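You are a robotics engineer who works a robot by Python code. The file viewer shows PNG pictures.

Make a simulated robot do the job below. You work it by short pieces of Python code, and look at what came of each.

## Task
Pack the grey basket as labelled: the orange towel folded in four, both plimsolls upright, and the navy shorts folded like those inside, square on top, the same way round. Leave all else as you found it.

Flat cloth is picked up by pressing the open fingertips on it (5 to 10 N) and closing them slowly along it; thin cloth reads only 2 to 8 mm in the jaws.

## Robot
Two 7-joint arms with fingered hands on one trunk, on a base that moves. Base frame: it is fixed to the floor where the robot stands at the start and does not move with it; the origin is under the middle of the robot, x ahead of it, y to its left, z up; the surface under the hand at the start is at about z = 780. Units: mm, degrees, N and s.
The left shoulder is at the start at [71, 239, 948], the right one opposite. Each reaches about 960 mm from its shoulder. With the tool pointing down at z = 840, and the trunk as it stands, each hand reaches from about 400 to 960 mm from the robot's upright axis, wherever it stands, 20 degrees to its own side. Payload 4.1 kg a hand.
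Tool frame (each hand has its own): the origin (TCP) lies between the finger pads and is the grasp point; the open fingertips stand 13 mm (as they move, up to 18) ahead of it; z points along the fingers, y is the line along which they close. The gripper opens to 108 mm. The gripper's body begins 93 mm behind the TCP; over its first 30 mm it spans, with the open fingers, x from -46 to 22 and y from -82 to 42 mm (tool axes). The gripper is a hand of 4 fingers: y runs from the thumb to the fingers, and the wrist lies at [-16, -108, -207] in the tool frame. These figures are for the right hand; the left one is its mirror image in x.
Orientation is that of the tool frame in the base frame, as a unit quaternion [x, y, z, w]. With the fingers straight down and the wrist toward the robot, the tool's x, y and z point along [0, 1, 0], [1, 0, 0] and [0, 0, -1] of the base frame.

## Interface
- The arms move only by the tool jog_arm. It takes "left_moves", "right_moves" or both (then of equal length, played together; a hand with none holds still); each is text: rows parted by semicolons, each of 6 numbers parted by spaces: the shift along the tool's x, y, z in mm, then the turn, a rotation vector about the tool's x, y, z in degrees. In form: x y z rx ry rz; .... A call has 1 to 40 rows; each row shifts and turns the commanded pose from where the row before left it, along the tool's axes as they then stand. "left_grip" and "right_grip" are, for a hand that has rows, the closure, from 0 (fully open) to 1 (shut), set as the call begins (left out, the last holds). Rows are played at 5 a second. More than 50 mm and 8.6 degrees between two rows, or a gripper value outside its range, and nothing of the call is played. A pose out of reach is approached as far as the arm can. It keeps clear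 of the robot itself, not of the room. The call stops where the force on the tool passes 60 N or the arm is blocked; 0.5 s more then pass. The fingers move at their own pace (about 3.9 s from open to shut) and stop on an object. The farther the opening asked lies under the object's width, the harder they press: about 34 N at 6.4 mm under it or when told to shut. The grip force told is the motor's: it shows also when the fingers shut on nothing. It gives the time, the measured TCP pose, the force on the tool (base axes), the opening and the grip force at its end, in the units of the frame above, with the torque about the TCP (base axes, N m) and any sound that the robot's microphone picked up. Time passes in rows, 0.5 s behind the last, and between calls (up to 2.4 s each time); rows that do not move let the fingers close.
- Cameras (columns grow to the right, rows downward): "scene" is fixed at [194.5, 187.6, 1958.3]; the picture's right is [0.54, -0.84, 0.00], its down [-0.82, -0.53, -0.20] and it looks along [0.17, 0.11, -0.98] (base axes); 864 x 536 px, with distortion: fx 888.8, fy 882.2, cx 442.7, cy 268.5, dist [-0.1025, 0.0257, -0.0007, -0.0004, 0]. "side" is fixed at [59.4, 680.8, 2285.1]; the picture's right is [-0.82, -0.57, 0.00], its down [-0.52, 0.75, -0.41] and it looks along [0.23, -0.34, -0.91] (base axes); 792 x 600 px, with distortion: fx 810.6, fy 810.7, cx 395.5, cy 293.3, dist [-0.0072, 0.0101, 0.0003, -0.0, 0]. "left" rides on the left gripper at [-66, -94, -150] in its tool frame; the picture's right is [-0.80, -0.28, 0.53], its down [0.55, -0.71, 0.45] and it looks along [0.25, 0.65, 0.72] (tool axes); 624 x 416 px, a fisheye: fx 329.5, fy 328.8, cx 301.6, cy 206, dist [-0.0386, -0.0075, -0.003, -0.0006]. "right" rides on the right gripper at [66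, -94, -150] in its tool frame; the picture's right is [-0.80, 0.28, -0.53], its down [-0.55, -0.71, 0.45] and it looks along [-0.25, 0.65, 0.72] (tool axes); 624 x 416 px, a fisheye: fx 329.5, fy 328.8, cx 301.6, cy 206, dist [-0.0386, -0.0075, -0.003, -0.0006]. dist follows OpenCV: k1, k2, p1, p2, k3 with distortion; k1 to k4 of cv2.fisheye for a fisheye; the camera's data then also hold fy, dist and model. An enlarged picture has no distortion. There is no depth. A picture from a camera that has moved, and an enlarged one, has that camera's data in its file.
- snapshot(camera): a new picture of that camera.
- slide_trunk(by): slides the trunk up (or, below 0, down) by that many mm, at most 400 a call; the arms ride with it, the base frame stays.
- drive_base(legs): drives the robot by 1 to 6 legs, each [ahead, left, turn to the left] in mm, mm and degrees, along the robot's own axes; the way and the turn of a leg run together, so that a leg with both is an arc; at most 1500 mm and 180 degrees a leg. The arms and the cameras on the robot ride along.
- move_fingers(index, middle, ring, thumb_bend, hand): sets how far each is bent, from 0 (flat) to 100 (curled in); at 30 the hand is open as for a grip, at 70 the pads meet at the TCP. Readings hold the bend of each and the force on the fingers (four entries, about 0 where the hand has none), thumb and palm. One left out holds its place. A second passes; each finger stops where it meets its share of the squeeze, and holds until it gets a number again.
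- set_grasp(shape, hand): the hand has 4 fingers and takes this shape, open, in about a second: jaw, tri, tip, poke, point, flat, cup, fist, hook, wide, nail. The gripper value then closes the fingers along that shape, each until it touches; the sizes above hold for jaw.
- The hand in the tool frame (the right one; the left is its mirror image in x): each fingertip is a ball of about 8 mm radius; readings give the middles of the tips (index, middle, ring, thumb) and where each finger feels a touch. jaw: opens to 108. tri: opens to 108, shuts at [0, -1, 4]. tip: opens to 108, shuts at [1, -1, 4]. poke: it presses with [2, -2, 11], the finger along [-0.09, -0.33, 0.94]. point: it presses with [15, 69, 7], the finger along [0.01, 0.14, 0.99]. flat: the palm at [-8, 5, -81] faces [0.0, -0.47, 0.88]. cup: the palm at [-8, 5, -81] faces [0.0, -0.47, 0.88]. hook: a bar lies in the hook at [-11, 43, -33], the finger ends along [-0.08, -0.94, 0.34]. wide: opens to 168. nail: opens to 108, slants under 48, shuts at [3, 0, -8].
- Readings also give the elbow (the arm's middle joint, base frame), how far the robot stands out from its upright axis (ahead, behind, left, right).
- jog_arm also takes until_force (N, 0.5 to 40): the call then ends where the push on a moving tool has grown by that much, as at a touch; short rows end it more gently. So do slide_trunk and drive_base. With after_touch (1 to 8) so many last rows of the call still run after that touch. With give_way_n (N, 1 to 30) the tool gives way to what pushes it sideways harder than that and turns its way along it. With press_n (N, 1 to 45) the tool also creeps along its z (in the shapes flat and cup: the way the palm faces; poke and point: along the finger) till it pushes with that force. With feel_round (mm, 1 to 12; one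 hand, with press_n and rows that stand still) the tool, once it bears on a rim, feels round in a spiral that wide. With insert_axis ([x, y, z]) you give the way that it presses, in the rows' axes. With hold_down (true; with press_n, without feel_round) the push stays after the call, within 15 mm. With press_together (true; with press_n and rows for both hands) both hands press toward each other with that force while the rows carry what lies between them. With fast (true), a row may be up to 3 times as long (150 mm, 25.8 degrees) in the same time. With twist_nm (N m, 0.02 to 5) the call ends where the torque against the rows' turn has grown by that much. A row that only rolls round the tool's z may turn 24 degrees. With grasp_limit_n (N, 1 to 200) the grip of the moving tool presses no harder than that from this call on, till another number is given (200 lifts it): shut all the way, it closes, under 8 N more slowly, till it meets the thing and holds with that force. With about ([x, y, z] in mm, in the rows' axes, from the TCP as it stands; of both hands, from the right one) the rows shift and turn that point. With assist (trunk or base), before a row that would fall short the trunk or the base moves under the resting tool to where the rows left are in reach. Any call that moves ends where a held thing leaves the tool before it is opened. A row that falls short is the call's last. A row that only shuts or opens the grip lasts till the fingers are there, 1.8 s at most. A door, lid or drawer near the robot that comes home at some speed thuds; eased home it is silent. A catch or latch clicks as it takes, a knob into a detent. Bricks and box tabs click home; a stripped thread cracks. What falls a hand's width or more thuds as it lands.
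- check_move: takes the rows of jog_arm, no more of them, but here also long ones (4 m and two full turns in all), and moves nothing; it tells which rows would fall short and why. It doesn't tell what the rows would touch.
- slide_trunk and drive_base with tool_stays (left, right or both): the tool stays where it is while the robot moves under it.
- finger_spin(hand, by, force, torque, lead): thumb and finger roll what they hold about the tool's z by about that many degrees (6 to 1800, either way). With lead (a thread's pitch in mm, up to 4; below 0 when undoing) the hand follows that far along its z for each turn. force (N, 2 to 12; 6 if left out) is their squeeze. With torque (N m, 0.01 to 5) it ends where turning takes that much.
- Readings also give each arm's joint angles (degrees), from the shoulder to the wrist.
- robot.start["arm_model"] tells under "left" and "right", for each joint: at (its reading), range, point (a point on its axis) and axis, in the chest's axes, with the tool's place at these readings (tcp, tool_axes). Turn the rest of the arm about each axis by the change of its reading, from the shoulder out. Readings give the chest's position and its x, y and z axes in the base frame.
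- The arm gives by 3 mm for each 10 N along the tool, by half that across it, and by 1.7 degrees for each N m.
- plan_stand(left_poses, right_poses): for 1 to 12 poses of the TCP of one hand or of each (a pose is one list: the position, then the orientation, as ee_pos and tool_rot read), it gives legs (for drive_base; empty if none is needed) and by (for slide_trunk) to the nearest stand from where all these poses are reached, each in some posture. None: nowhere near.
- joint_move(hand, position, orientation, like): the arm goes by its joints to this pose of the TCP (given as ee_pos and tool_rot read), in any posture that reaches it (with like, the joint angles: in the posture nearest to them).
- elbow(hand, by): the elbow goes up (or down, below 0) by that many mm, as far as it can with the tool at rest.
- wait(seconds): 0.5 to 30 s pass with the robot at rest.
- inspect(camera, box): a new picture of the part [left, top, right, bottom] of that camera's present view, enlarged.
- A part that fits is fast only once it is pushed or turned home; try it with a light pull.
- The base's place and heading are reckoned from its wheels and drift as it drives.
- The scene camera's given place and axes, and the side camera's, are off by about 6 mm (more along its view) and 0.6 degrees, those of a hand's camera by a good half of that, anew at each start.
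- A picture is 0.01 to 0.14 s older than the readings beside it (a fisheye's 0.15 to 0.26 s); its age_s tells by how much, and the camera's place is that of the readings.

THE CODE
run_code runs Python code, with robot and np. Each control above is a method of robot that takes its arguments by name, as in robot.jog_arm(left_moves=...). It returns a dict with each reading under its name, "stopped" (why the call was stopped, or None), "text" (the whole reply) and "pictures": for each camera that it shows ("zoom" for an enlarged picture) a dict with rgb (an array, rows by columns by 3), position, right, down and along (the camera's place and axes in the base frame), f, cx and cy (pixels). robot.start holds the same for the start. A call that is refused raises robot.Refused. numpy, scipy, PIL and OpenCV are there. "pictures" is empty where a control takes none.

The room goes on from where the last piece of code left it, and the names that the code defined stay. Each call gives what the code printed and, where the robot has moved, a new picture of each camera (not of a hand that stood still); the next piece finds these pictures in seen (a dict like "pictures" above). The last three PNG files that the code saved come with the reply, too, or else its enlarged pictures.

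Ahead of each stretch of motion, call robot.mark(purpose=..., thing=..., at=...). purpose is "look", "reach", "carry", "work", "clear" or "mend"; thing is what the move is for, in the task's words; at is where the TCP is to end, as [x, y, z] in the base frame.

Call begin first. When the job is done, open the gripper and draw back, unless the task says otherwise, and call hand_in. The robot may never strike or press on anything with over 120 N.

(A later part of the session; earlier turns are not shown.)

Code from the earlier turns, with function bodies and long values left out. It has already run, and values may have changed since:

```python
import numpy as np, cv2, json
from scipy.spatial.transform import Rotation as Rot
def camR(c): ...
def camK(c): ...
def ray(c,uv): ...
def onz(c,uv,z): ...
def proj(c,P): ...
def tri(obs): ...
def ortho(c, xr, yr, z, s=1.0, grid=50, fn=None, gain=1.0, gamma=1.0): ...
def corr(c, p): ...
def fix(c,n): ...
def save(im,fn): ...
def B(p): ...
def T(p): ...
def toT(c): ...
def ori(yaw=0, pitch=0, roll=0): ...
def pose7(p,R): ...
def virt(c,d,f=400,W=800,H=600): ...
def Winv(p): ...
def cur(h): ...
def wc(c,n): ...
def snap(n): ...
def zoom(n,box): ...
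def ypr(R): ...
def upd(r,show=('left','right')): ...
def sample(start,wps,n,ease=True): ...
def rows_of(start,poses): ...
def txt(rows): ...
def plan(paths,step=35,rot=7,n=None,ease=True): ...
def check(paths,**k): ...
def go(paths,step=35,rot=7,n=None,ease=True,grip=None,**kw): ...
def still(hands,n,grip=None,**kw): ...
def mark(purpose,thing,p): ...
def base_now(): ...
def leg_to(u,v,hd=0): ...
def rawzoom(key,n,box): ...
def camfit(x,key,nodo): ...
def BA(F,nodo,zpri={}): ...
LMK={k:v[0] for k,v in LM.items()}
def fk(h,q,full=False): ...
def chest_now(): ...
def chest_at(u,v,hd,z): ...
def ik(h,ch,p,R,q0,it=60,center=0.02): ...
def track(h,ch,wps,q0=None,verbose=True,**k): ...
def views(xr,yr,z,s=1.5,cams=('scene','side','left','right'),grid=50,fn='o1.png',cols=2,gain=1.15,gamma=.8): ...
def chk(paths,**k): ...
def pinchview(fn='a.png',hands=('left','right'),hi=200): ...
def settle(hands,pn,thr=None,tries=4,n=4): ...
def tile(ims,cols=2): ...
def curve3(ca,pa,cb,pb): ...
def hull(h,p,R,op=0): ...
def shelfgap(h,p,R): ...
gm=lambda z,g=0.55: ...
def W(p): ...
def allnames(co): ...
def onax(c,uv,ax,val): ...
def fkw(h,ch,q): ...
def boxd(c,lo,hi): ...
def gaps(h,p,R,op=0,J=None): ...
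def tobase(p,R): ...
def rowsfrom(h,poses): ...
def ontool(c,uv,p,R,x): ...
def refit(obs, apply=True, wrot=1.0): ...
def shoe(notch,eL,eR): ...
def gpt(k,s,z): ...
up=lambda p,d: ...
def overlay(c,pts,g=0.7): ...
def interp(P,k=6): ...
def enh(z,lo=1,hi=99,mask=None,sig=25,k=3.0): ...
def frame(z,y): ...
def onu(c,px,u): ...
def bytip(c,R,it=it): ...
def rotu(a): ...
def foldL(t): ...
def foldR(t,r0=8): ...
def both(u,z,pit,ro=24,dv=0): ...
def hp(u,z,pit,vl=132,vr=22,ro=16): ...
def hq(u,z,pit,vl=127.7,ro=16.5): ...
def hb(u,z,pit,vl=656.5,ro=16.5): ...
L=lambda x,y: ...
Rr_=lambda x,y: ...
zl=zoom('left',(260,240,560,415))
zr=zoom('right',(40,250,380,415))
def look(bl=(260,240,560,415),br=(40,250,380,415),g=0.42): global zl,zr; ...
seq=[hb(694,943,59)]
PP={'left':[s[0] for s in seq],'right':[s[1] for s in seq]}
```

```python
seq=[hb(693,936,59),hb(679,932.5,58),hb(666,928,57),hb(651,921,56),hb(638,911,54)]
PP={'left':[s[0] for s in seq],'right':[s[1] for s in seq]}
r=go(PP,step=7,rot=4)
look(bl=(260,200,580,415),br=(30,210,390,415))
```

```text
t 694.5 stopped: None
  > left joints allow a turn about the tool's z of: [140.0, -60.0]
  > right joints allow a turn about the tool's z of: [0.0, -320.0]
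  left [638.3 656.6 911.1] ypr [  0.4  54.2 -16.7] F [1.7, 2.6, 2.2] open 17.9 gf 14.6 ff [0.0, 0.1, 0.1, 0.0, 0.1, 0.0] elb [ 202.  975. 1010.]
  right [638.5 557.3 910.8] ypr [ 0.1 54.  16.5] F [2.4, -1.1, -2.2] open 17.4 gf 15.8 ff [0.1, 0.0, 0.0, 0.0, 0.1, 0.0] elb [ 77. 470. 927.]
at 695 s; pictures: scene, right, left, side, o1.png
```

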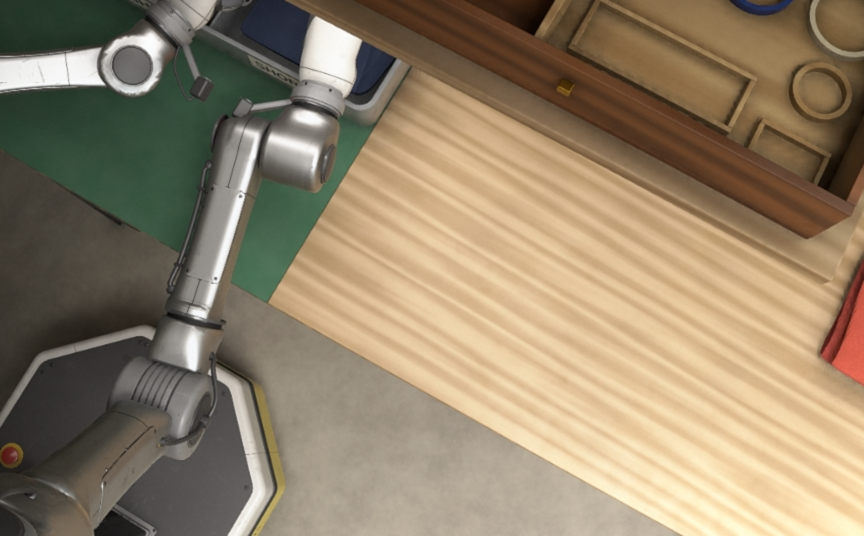

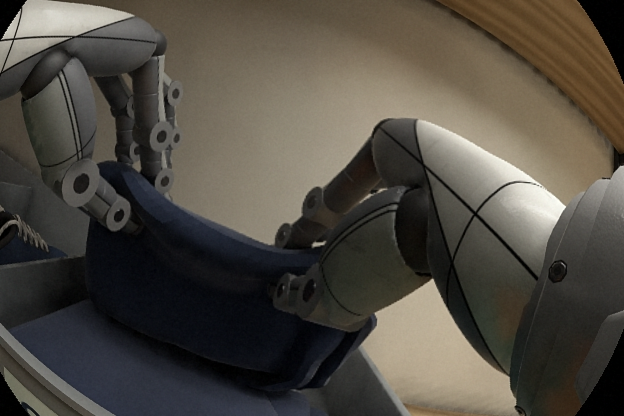

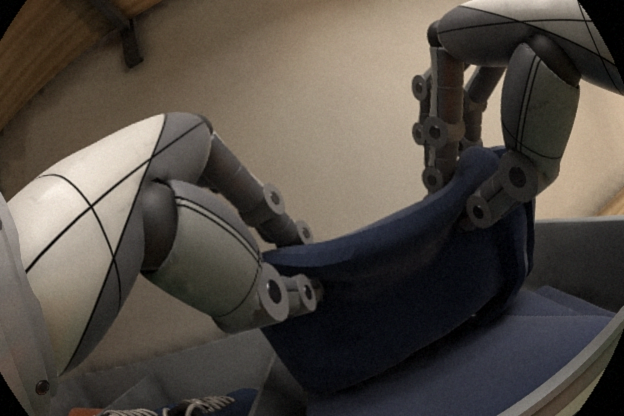

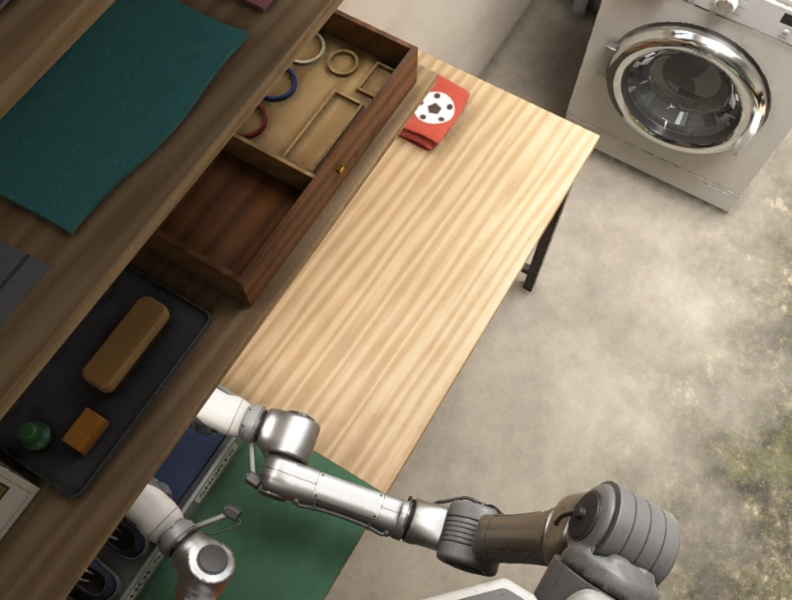

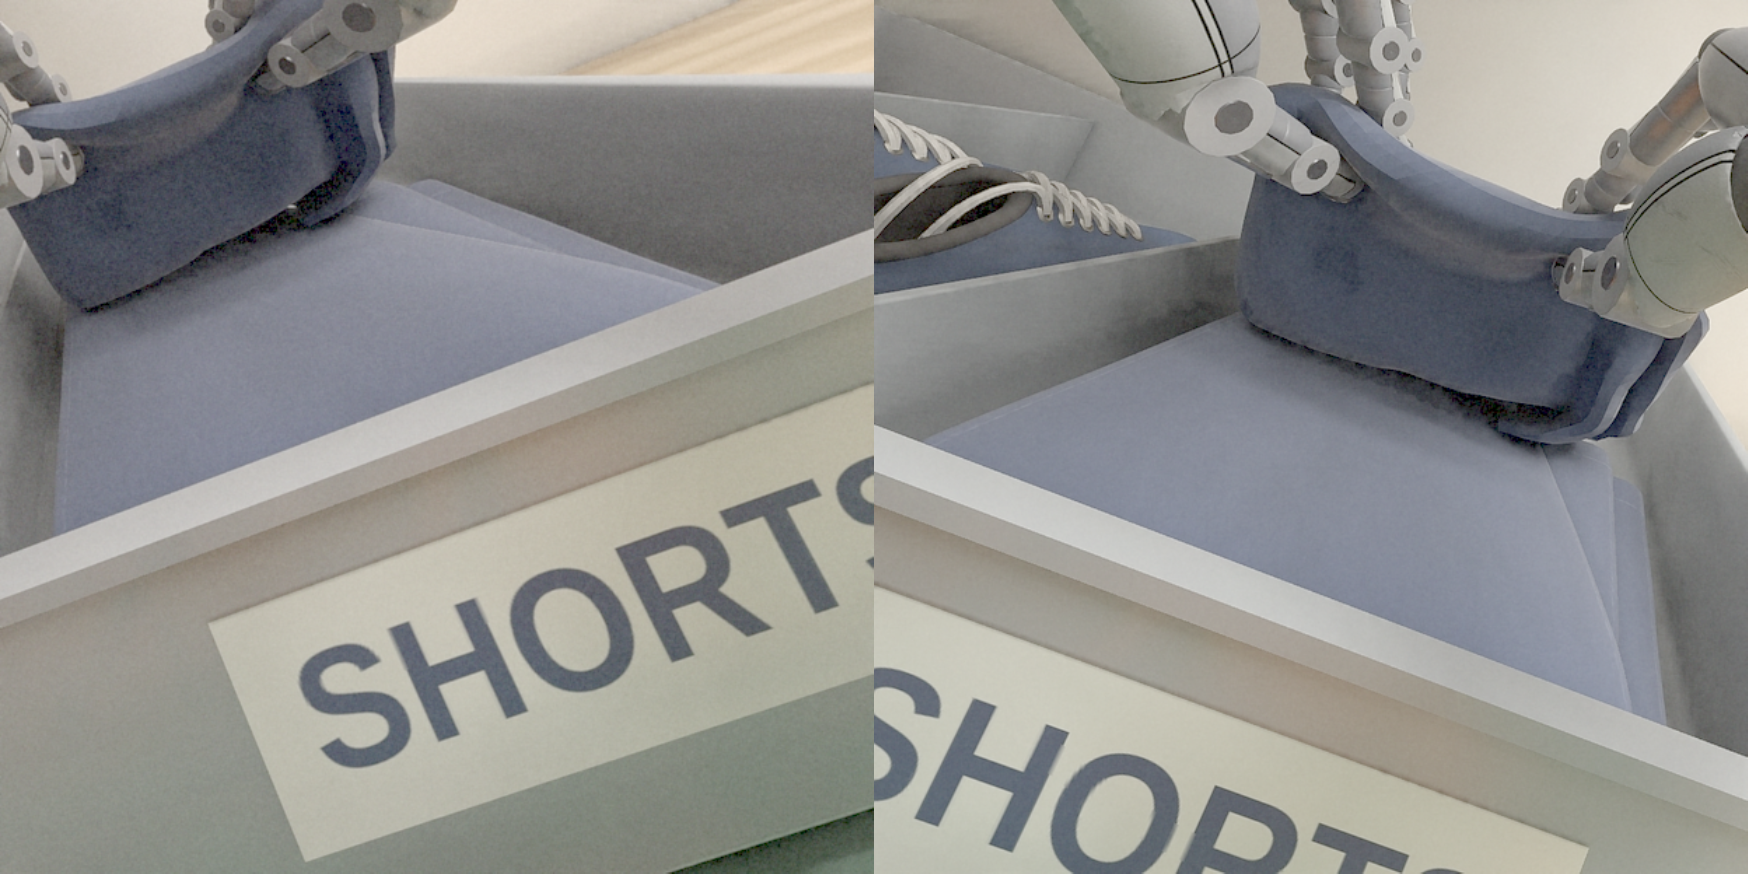

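```python
x=refit([(zl,L(208,621),LMK['sTL']),(zl,L(305,862),LMK['sBL']),(zr,Rr_(1588,850),LMK['sTR'])],apply=False,wrot=1)
print('left heel',tri([(zl,L(84,311)),(zr,Rr_(1247,322))]))
look(bl=(440,240,560,350),br=(250,320,385,410),g=0.36)
```

```text
fit [-0.4 -4.7  0.3] [ 0.3  0.3 -0.3 -0.   0.2 -0.1  0.3]
left heel (array([668.9, 684.5, 815. ]), [0.3, 0.3])
at 695 s; pictures: o1.png
```

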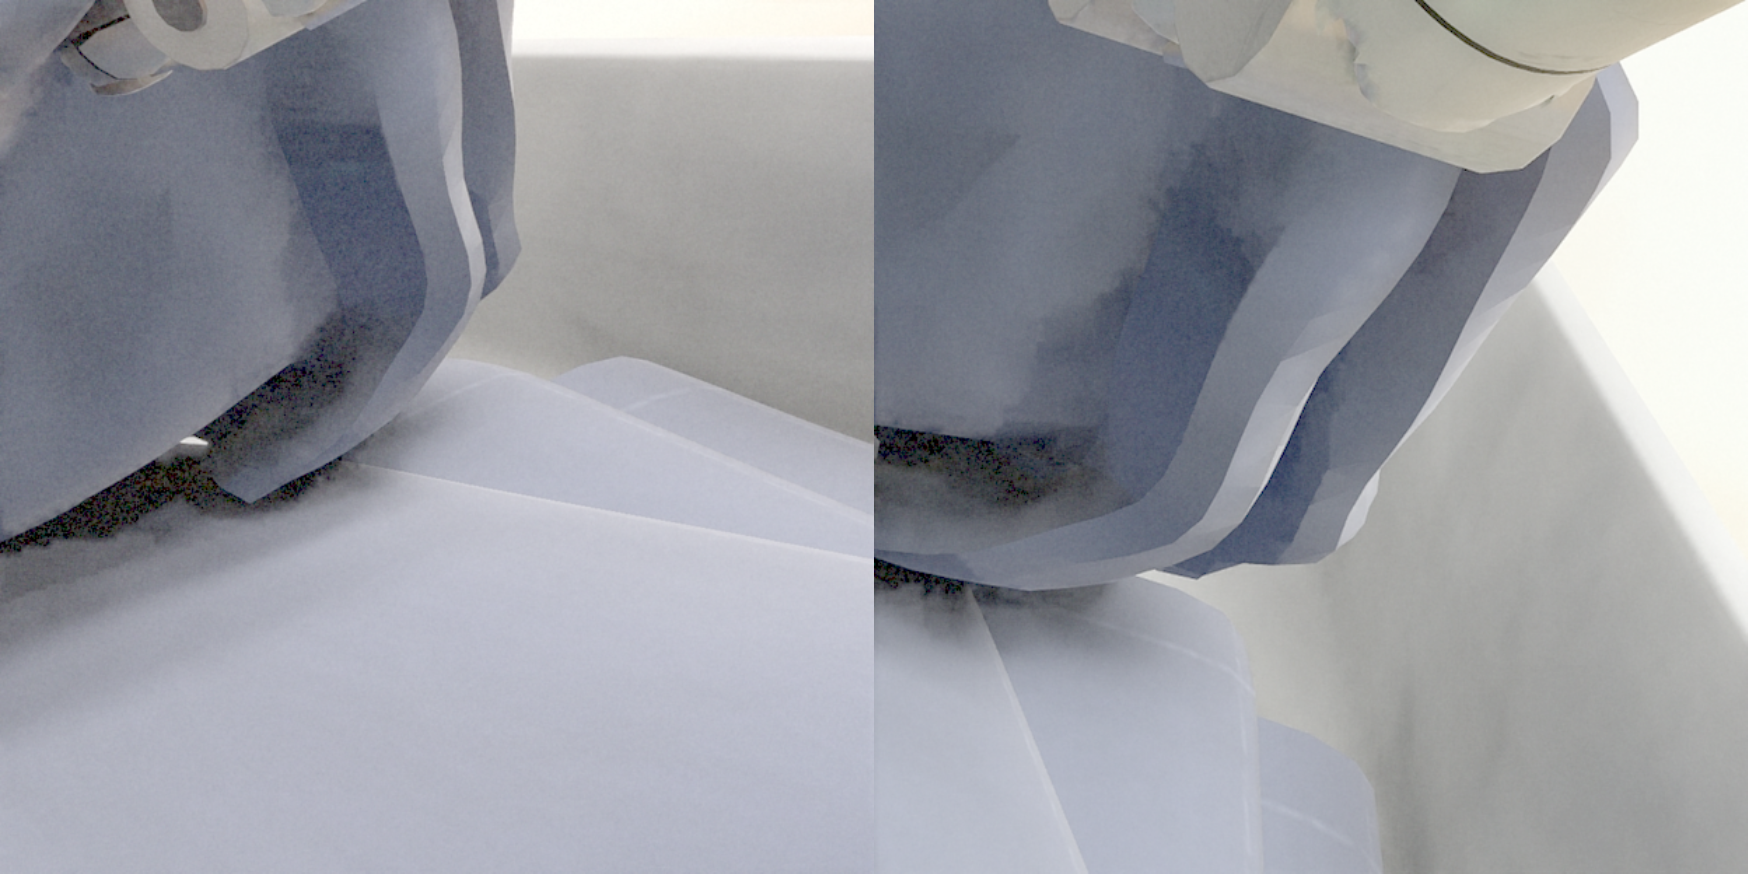

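```python
look(bl=(430,230,560,350),br=(225,305,385,410),g=0.36)
```

```text
at 695 s; pictures: o1.png
```

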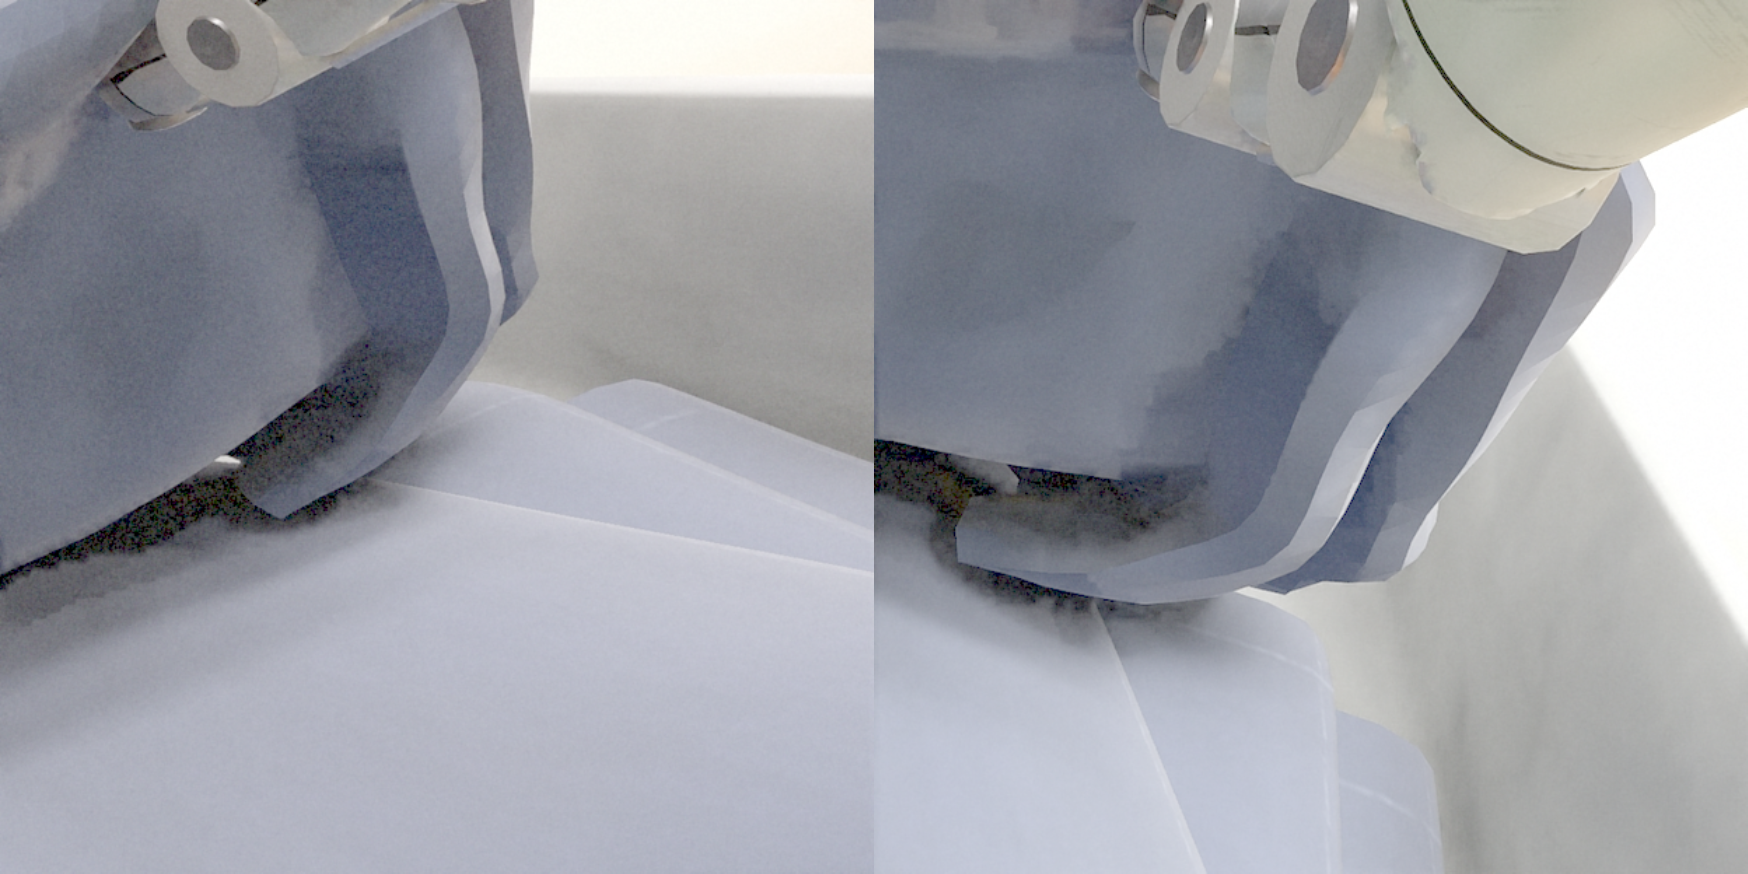

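```python
print('tip',tri([(zl,L(282,518)),(zr,Rr_(957,560))]))
print('tip2',tri([(zl,L(245,495)),(zr,Rr_(957,520))]))
print('edge bend',tri([(zl,L(420,438)),(zr,Rr_(1145,603))]))
print('edge knee',tri([(zl,L(490,338)),(zr,Rr_(1305,563))]))
print('edge top',tri([(zl,L(465,190)),(zr,Rr_(1360,410))]))
print('model flap edge',onz(zl,L(380,484),812),onz(zr,Rr_(1098,610),812))
```

```text
tip (array([661. , 559.6, 816.5]), [0.2, 0.2])
tip2 (array([667.2, 561.3, 818.5]), [0.2, 0.2])
edge bend (array([659.5, 533.7, 821.2]), [0.4, 0.4])
edge knee (array([662.7, 514.4, 831.4]), [1.3, 1.3])
edge top (array([637.8, 522.4, 863.6]), [0.3, 0.3])
model flap edge [667.2 539.4 812. ] [671.3 537.3 812. ]
at 695 s; pictures: none, as the robot has not moved
```

```python
def hd(u,zl_,zr_,pit,dv,ro=16.5):
    a=np.degrees(np.arctan2(zl_-zr_,99.5)); Q=Rot.from_euler('x',a,degrees=True).as_matrix(); w=np.sqrt(99.5**2-(zl_-zr_)**2)
    return ((np.array((u,656.5+dv,zl_),float),Q@ori(0,pit,-ro)),(np.array((u+0.5,656.5+dv-w,zr_),float),Q@ori(0,pit,ro)))
def run(seq,step=7,rot=4,**kw):
    PP={'left':[s[0] for s in seq],'right':[s[1] for s in seq]}
    rs=plan(PP,step,rot); t=[l for l in robot.check_move(**{h+'_moves':txt(r) for h,r in rs.items()})['text'].split('\n') if 'fingertips' not in l]; print(len(rs['left']),t)
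    if t==['every row is in reach']: return go(PP,step=step,rot=rot,**kw)
mark('mend','navy shorts',(688,579,938))
r=run([hd(654,924,924,56,-4),hd(672,935,935,57,-16),hd(688,939,937,57,-28)],step=9)
look()
```

```text
10 ['every row is in reach']
t 697.0 stopped: None
  > left joints allow a turn about the tool's z of: [100.0, -60.0]
  > right joints allow a turn about the tool's z of: [10.0, -320.0]
  left [688.2 627.7 938.8] ypr [ -1.9  56.9 -14.3] F [1.2, 0.7, 2.2] open 17.9 gf 15.3 ff [0.0, 0.0, 0.0, 0.0, 0.0, 0.1] elb [ 236.  931. 1040.]
  right [688.5 528.9 937.2] ypr [-1.2 56.9 18.1] F [2.5, -1.1, -2.3] open 17.4 gf 15.0 ff [0.0, 0.0, 0.0, 0.0, 0.0, 0.0] elb [125. 444. 948.]
at 698 s; pictures: scene, right, left, side, o1.png
```

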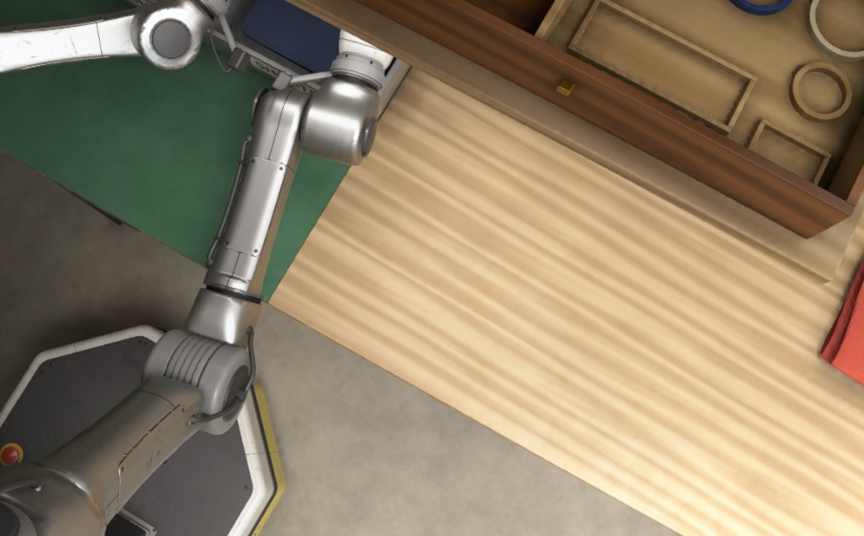

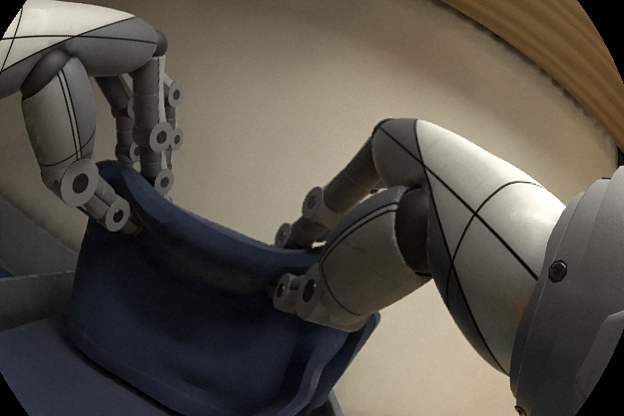

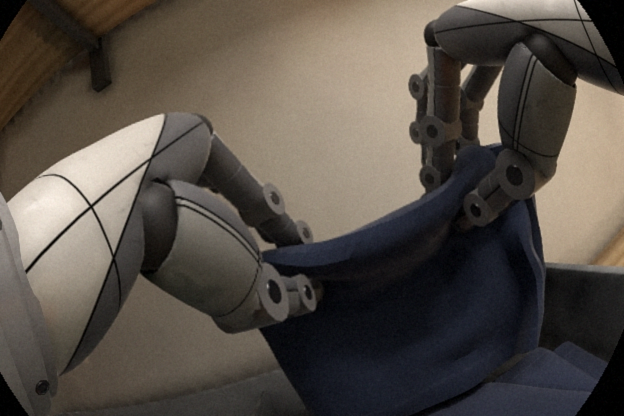

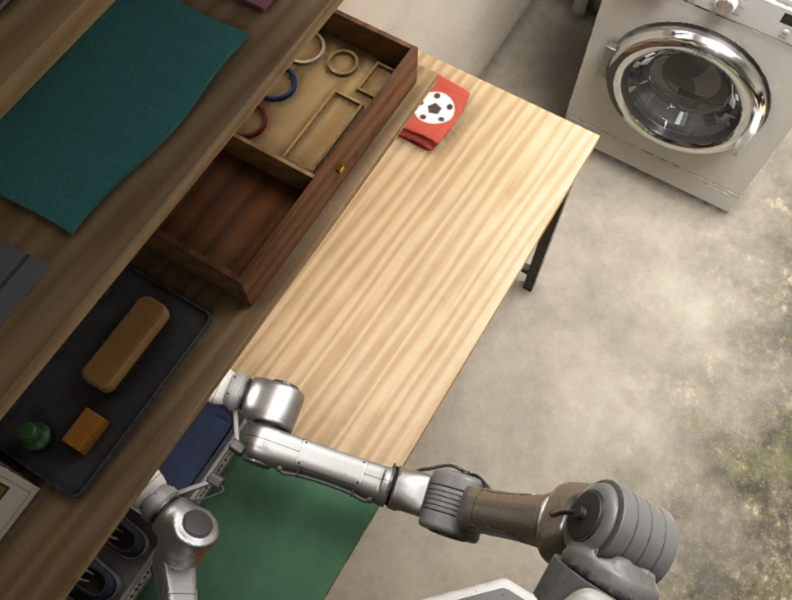

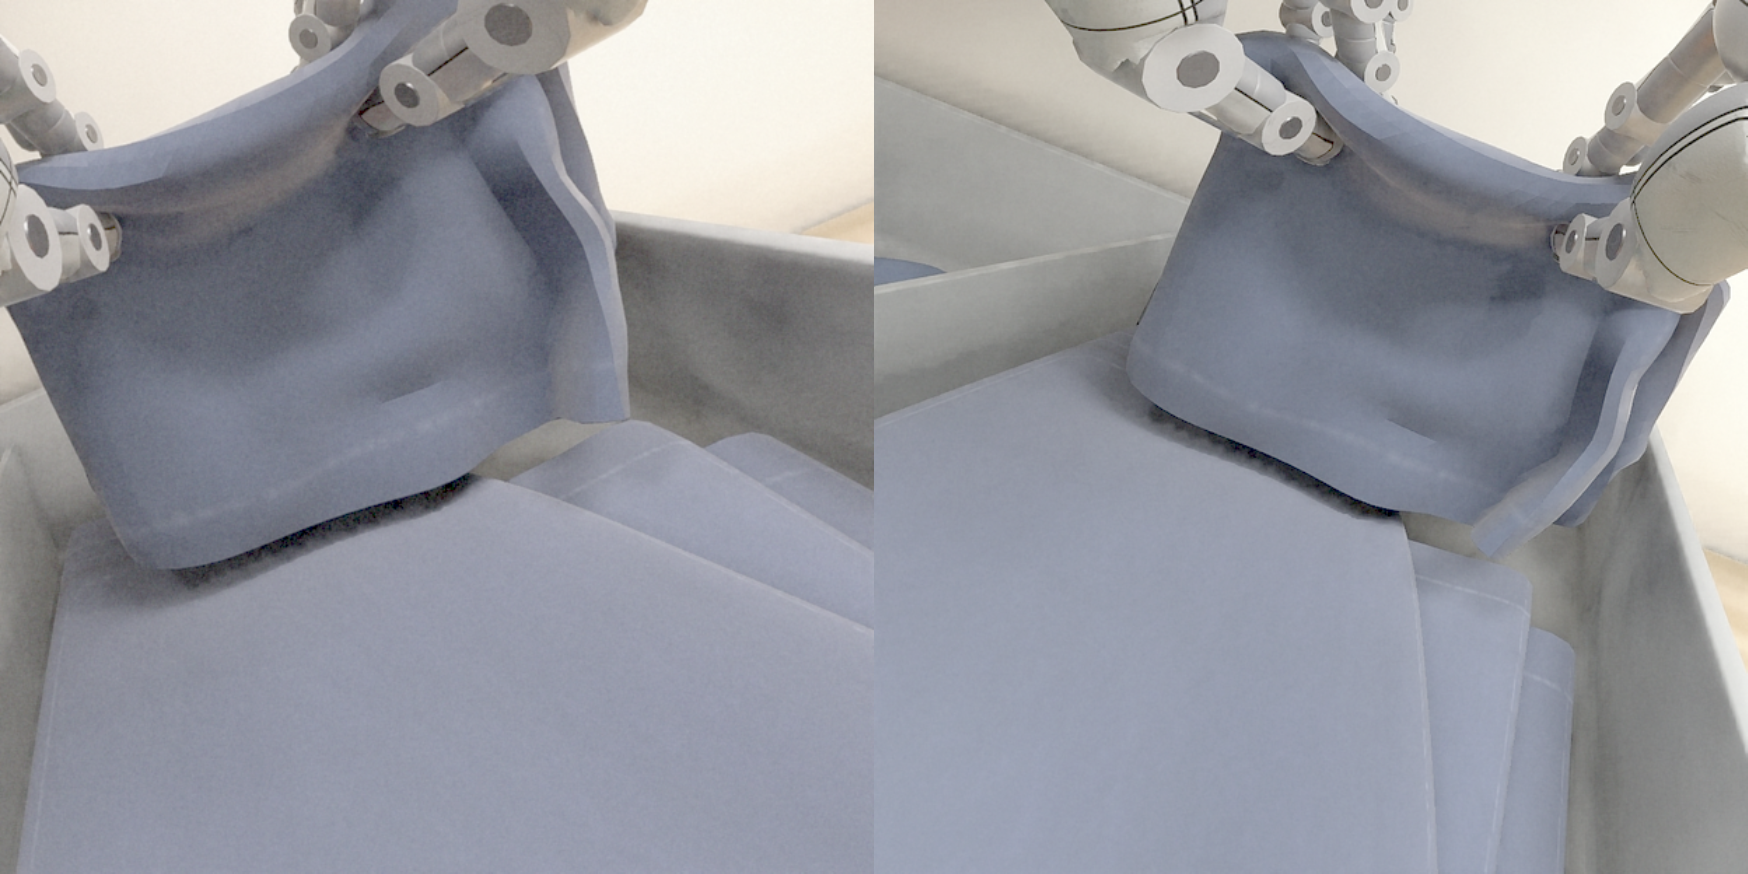

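```python
print('outer right',tri([(zl,L(627,420)),(zr,Rr_(1490,556))]),'mid',tri([(zl,L(553,418)),(zr,Rr_(1473,530))]),'kink',tri([(zl,L(443,381)),(zr,Rr_(1435,441))]))
print('hem left',tri([(zl,L(135,560)),(zr,Rr_(1128,378))]))
print('model hem corner',tri([(zl,L(632,421)),(zr,Rr_(1524,574))]), 'lower',tri([(zl,L(755,433)),(zr,Rr_(1568,645))]))
print('stitch end',tri([(zl,L(678,444)),(zr,Rr_(1528,612))]))
print('flap edge',[onz(zl,L(*p),812)[:2].round().tolist() for p in[(500,478),(600,521),(750,581)]],[onz(zr,Rr_(*p),812)[:2].round().tolist() for p in[(1405,530),(1420,620),(1433,780)]])
```

```text
outer right (array([666.8, 520. , 830.6]), [0.0, 0.0]) mid (array([692.2, 525.1, 819.5]), [0.8, 0.8]) kink (array([692.3, 549.7, 841.6]), [0.4, 0.4])
hem left (array([707.7, 664.4, 817.5]), [2.1, 2.1])
model hem corner (array([700.5, 500.5, 805.2]), [0.1, 0.1]) lower (array([682.2, 482.3, 803.3]), [0.4, 0.4])
stitch end (array([692.6, 496.1, 800.2]), [0.3, 0.3])
flap edge [[691.0, 548.0], [666.0, 538.0], [641.0, 527.0]] [[691.0, 547.0], [662.0, 533.0], [628.0, 520.0]]
at 698 s; pictures: none, as the robot has not moved
```

```python
mark('mend','navy shorts',(648,614,915))
r=run([hd(679,934,929,57,-27.5),hd(670,929,921,56,-23),hd(662,925,917,56,-11),hd(655,921,914,55,1),hd(649,918,912,55,8)],step=6)
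look(bl=(360,220,570,370),br=(170,280,400,415),g=0.38)
```

```text
15 ['every row is in reach']
t 701.0 stopped: None
  > left joints allow a turn about the tool's z of: [130.0, -50.0]
  > right joints allow a turn about the tool's z of: [0.0, -320.0]
  left [648.9 665.3 917.7] ypr [ -5.1  54.9 -10.3] F [1.2, 1.9, 3.2] open 17.9 gf 14.8 ff [0.0, 0.1, 0.0, 0.0, 0.1, 0.0] elb [ 205.  978. 1015.]
  right [649.5 565.3 912. ] ypr [-5.4 55.2 22.9] F [1.2, -1.1, -3.0] open 17.4 gf 14.3 ff [0.0, 0.0, 0.1, 0.1, 0.0, 0.1] elb [ 86. 481. 932.]
at 701 s; pictures: scene, right, left, side, o1.png
```

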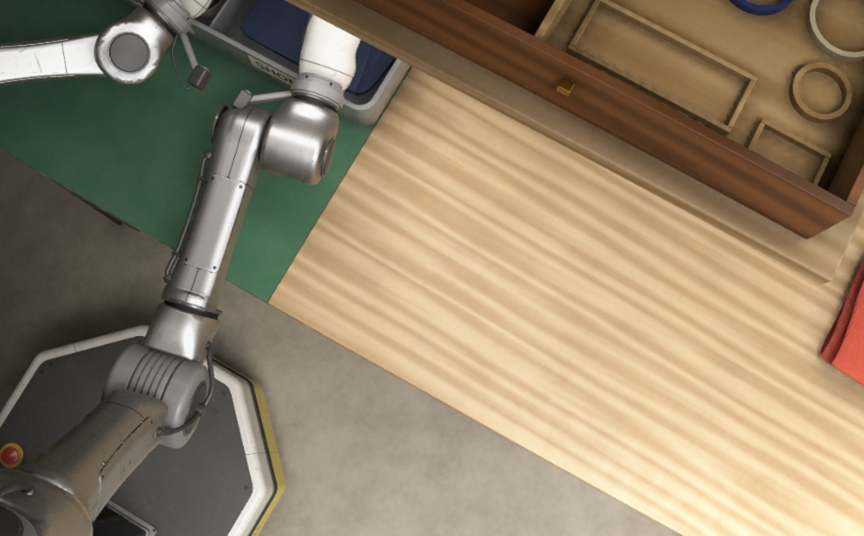

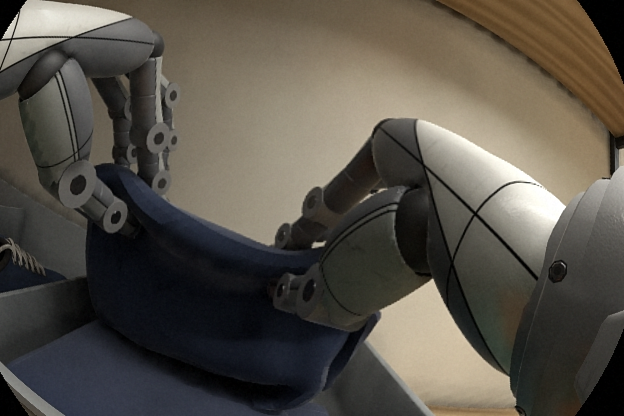

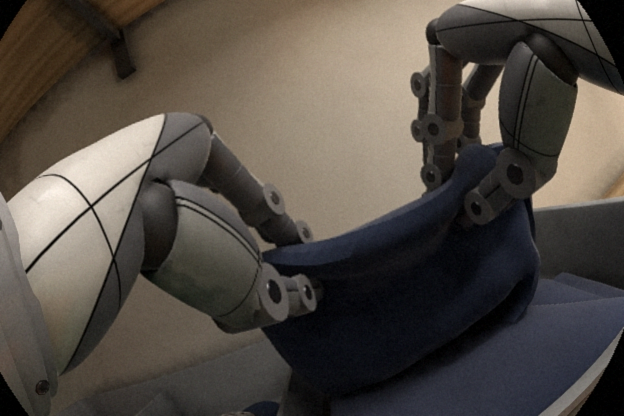

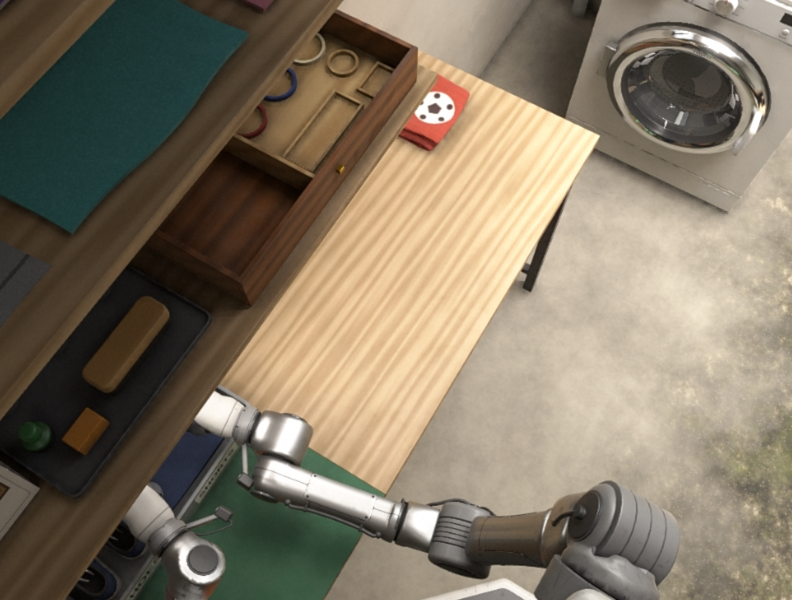

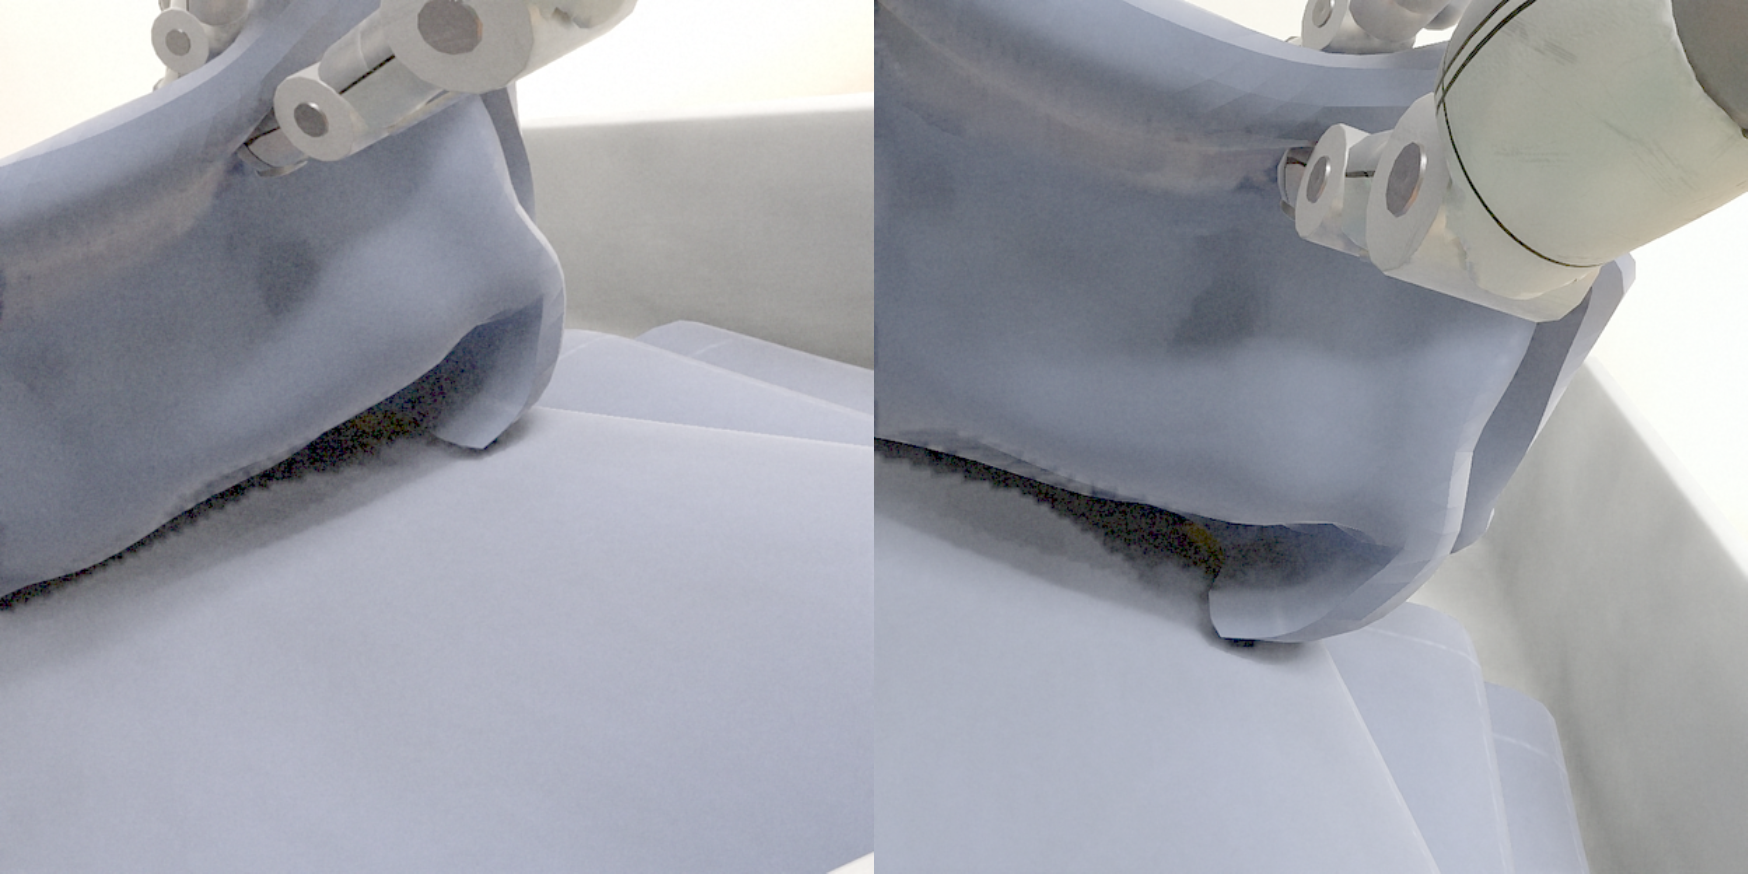

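```python
print('tip',tri([(zl,L(484,448)),(zr,Rr_(1222,637))]))
print('tip2',tri([(zl,L(432,432)),(zr,Rr_(1211,592))]))
print('edge bend',tri([(zl,L(530,408)),(zr,Rr_(1335,636))]))
print('edge knee',tri([(zl,L(564,300)),(zr,Rr_(1460,545))]))
print('edge top',tri([(zl,L(522,207)),(zr,Rr_(1462,452))]))
print('heel',[onz(zl,L(*p),817)[:2].round().tolist() for p in[(10,597),(120,556),(220,495)]])
```

```text
tip (array([653.9, 556.7, 814.7]), [0.3, 0.3])
tip2 (array([666.4, 560. , 815.1]), [0.7, 0.7])
edge bend (array([676.3, 531.2, 806.5]), [1.2, 1.2])
edge knee (array([669. , 514.5, 832.5]), [3.2, 3.2])
edge top (array([644.6, 527.4, 862.7]), [0.2, 0.2])
heel [[680.0, 674.0], [675.0, 643.0], [680.0, 612.0]]
at 701 s; pictures: none, as the robot has not moved
```

```python
def he(u,z,pit,dv,yr=0,dz=0,ro=16.5,yl=0,du=0):
    w=np.sqrt(99.5**2-dz**2-du**2)
    return ((np.array((u,656.5+dv,z),float),ori(yl,pit,-ro)),(np.array((u+0.5+du,656.5+dv-w,z+dz),float),ori(yr,pit,ro)))
mark('mend','navy shorts',(698,600,942))
r=run([he(664,929,50,4,4,-2),he(682,938,40,-2,12),he(698,942,30,-7,20)],step=9)
look(bl=(260,220,600,415),br=(40,230,400,415))
```

```text
11 ['every row is in reach']
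t 703.7 stopped: None
  > left joints allow a turn about the tool's z of: [90.0, -100.0]
  > right joints allow a turn about the tool's z of: [130.0, 0.0]
  left [698.  648.5 942.1] ypr [ -0.   30.  -16.5] F [-1.1, -1.2, 2.3] open 17.9 gf 14.5 ff [0.0, 0.0, 0.0, 0.0, 0.1, 0.0] elb [ 259.  957. 1075.]
  right [699.4 550.1 941.7] ypr [20.  29.9 16.6] F [1.8, 1.2, -2.0] open 17.4 gf 14.2 ff [0.0, 0.0, 0.0, 0.1, 0.0, 0.0] elb [ 218.  301. 1059.]
at 704 s; pictures: scene, right, left, side, o1.png
```

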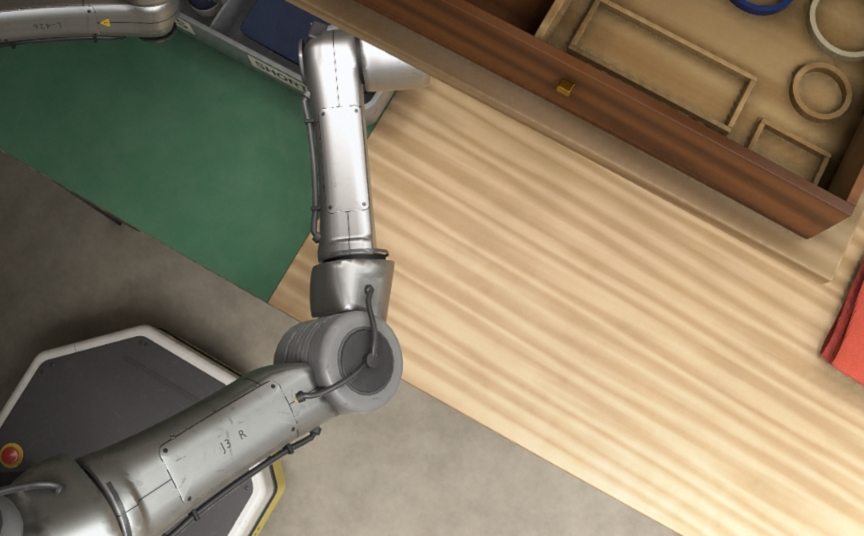

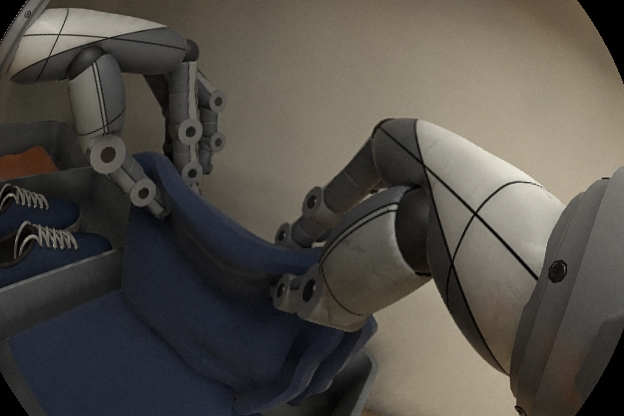

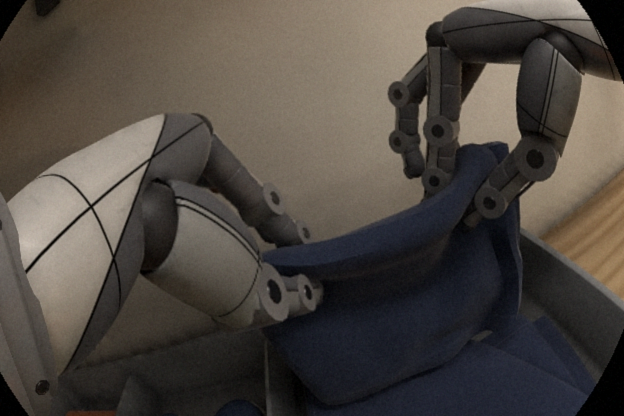

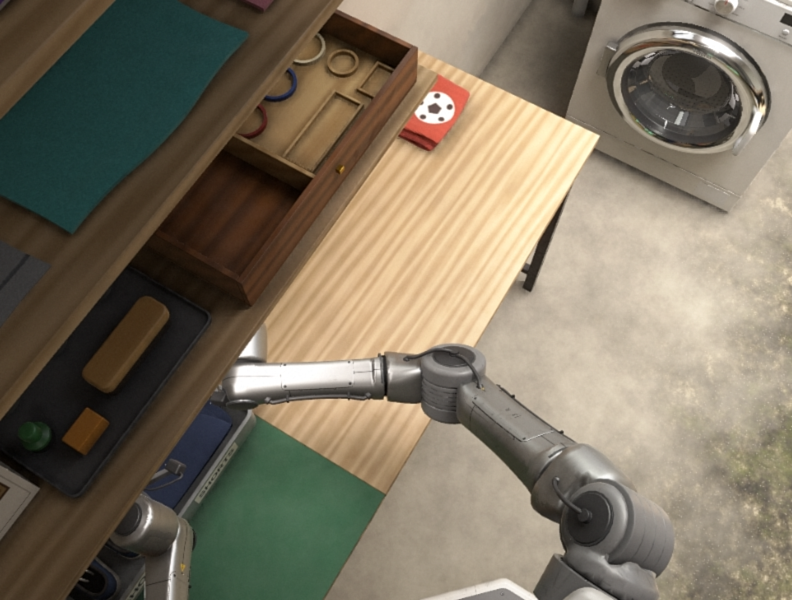

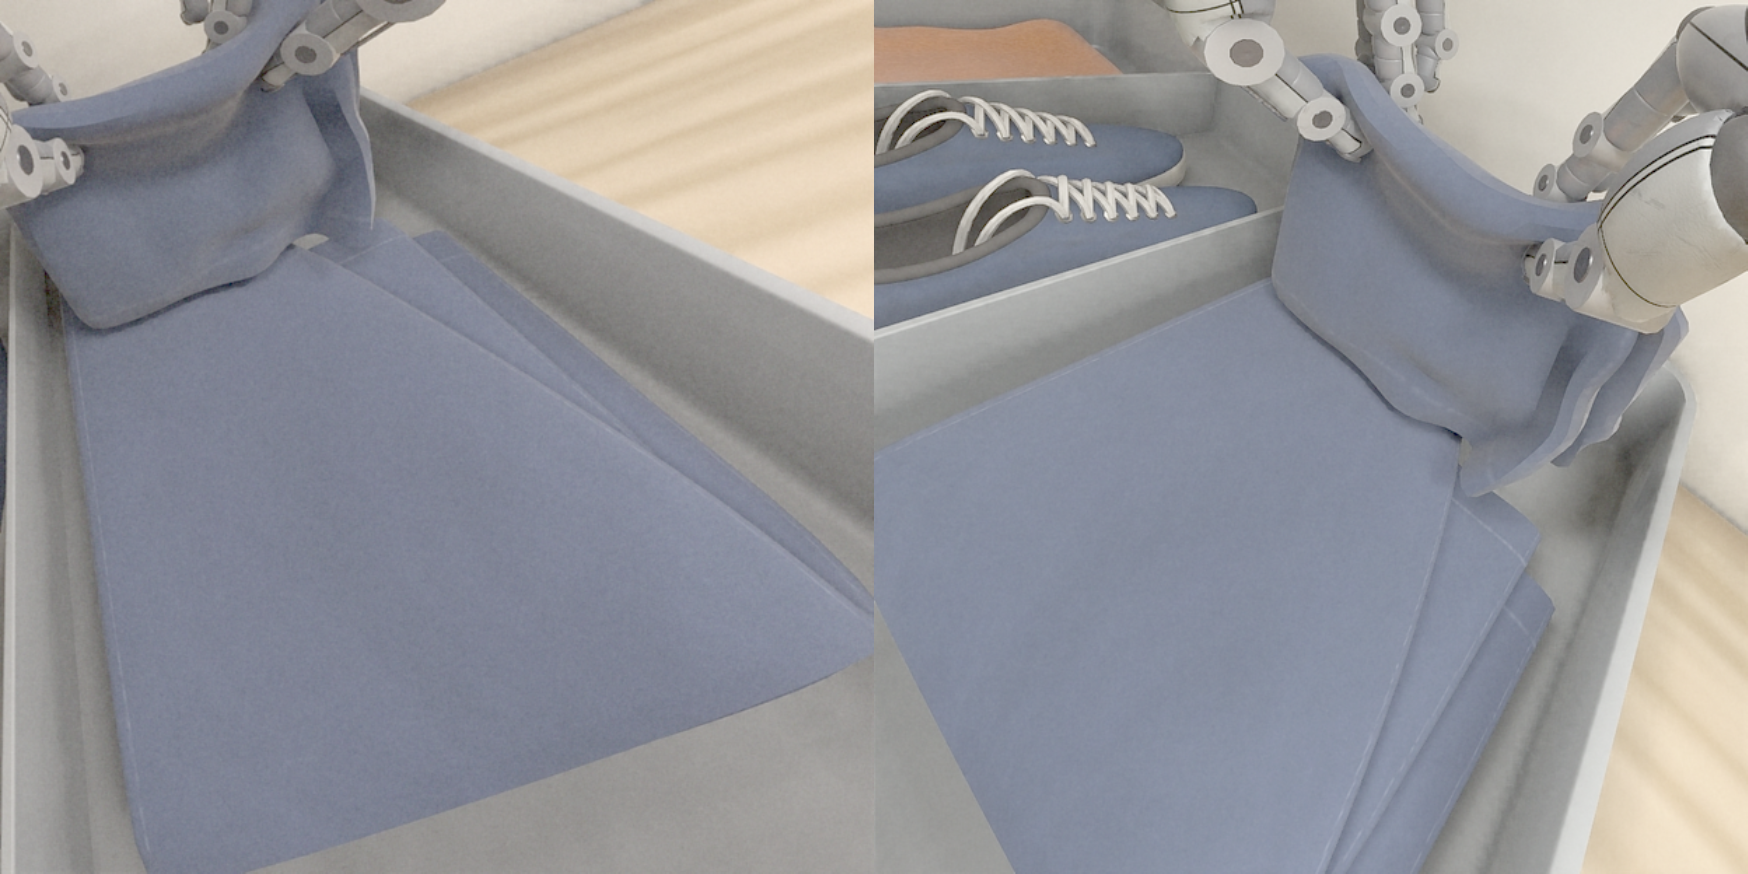

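```python
look(bl=(420,230,560,360),br=(215,310,385,415),g=0.38)
```

```text
at 705 s; pictures: o1.png
```

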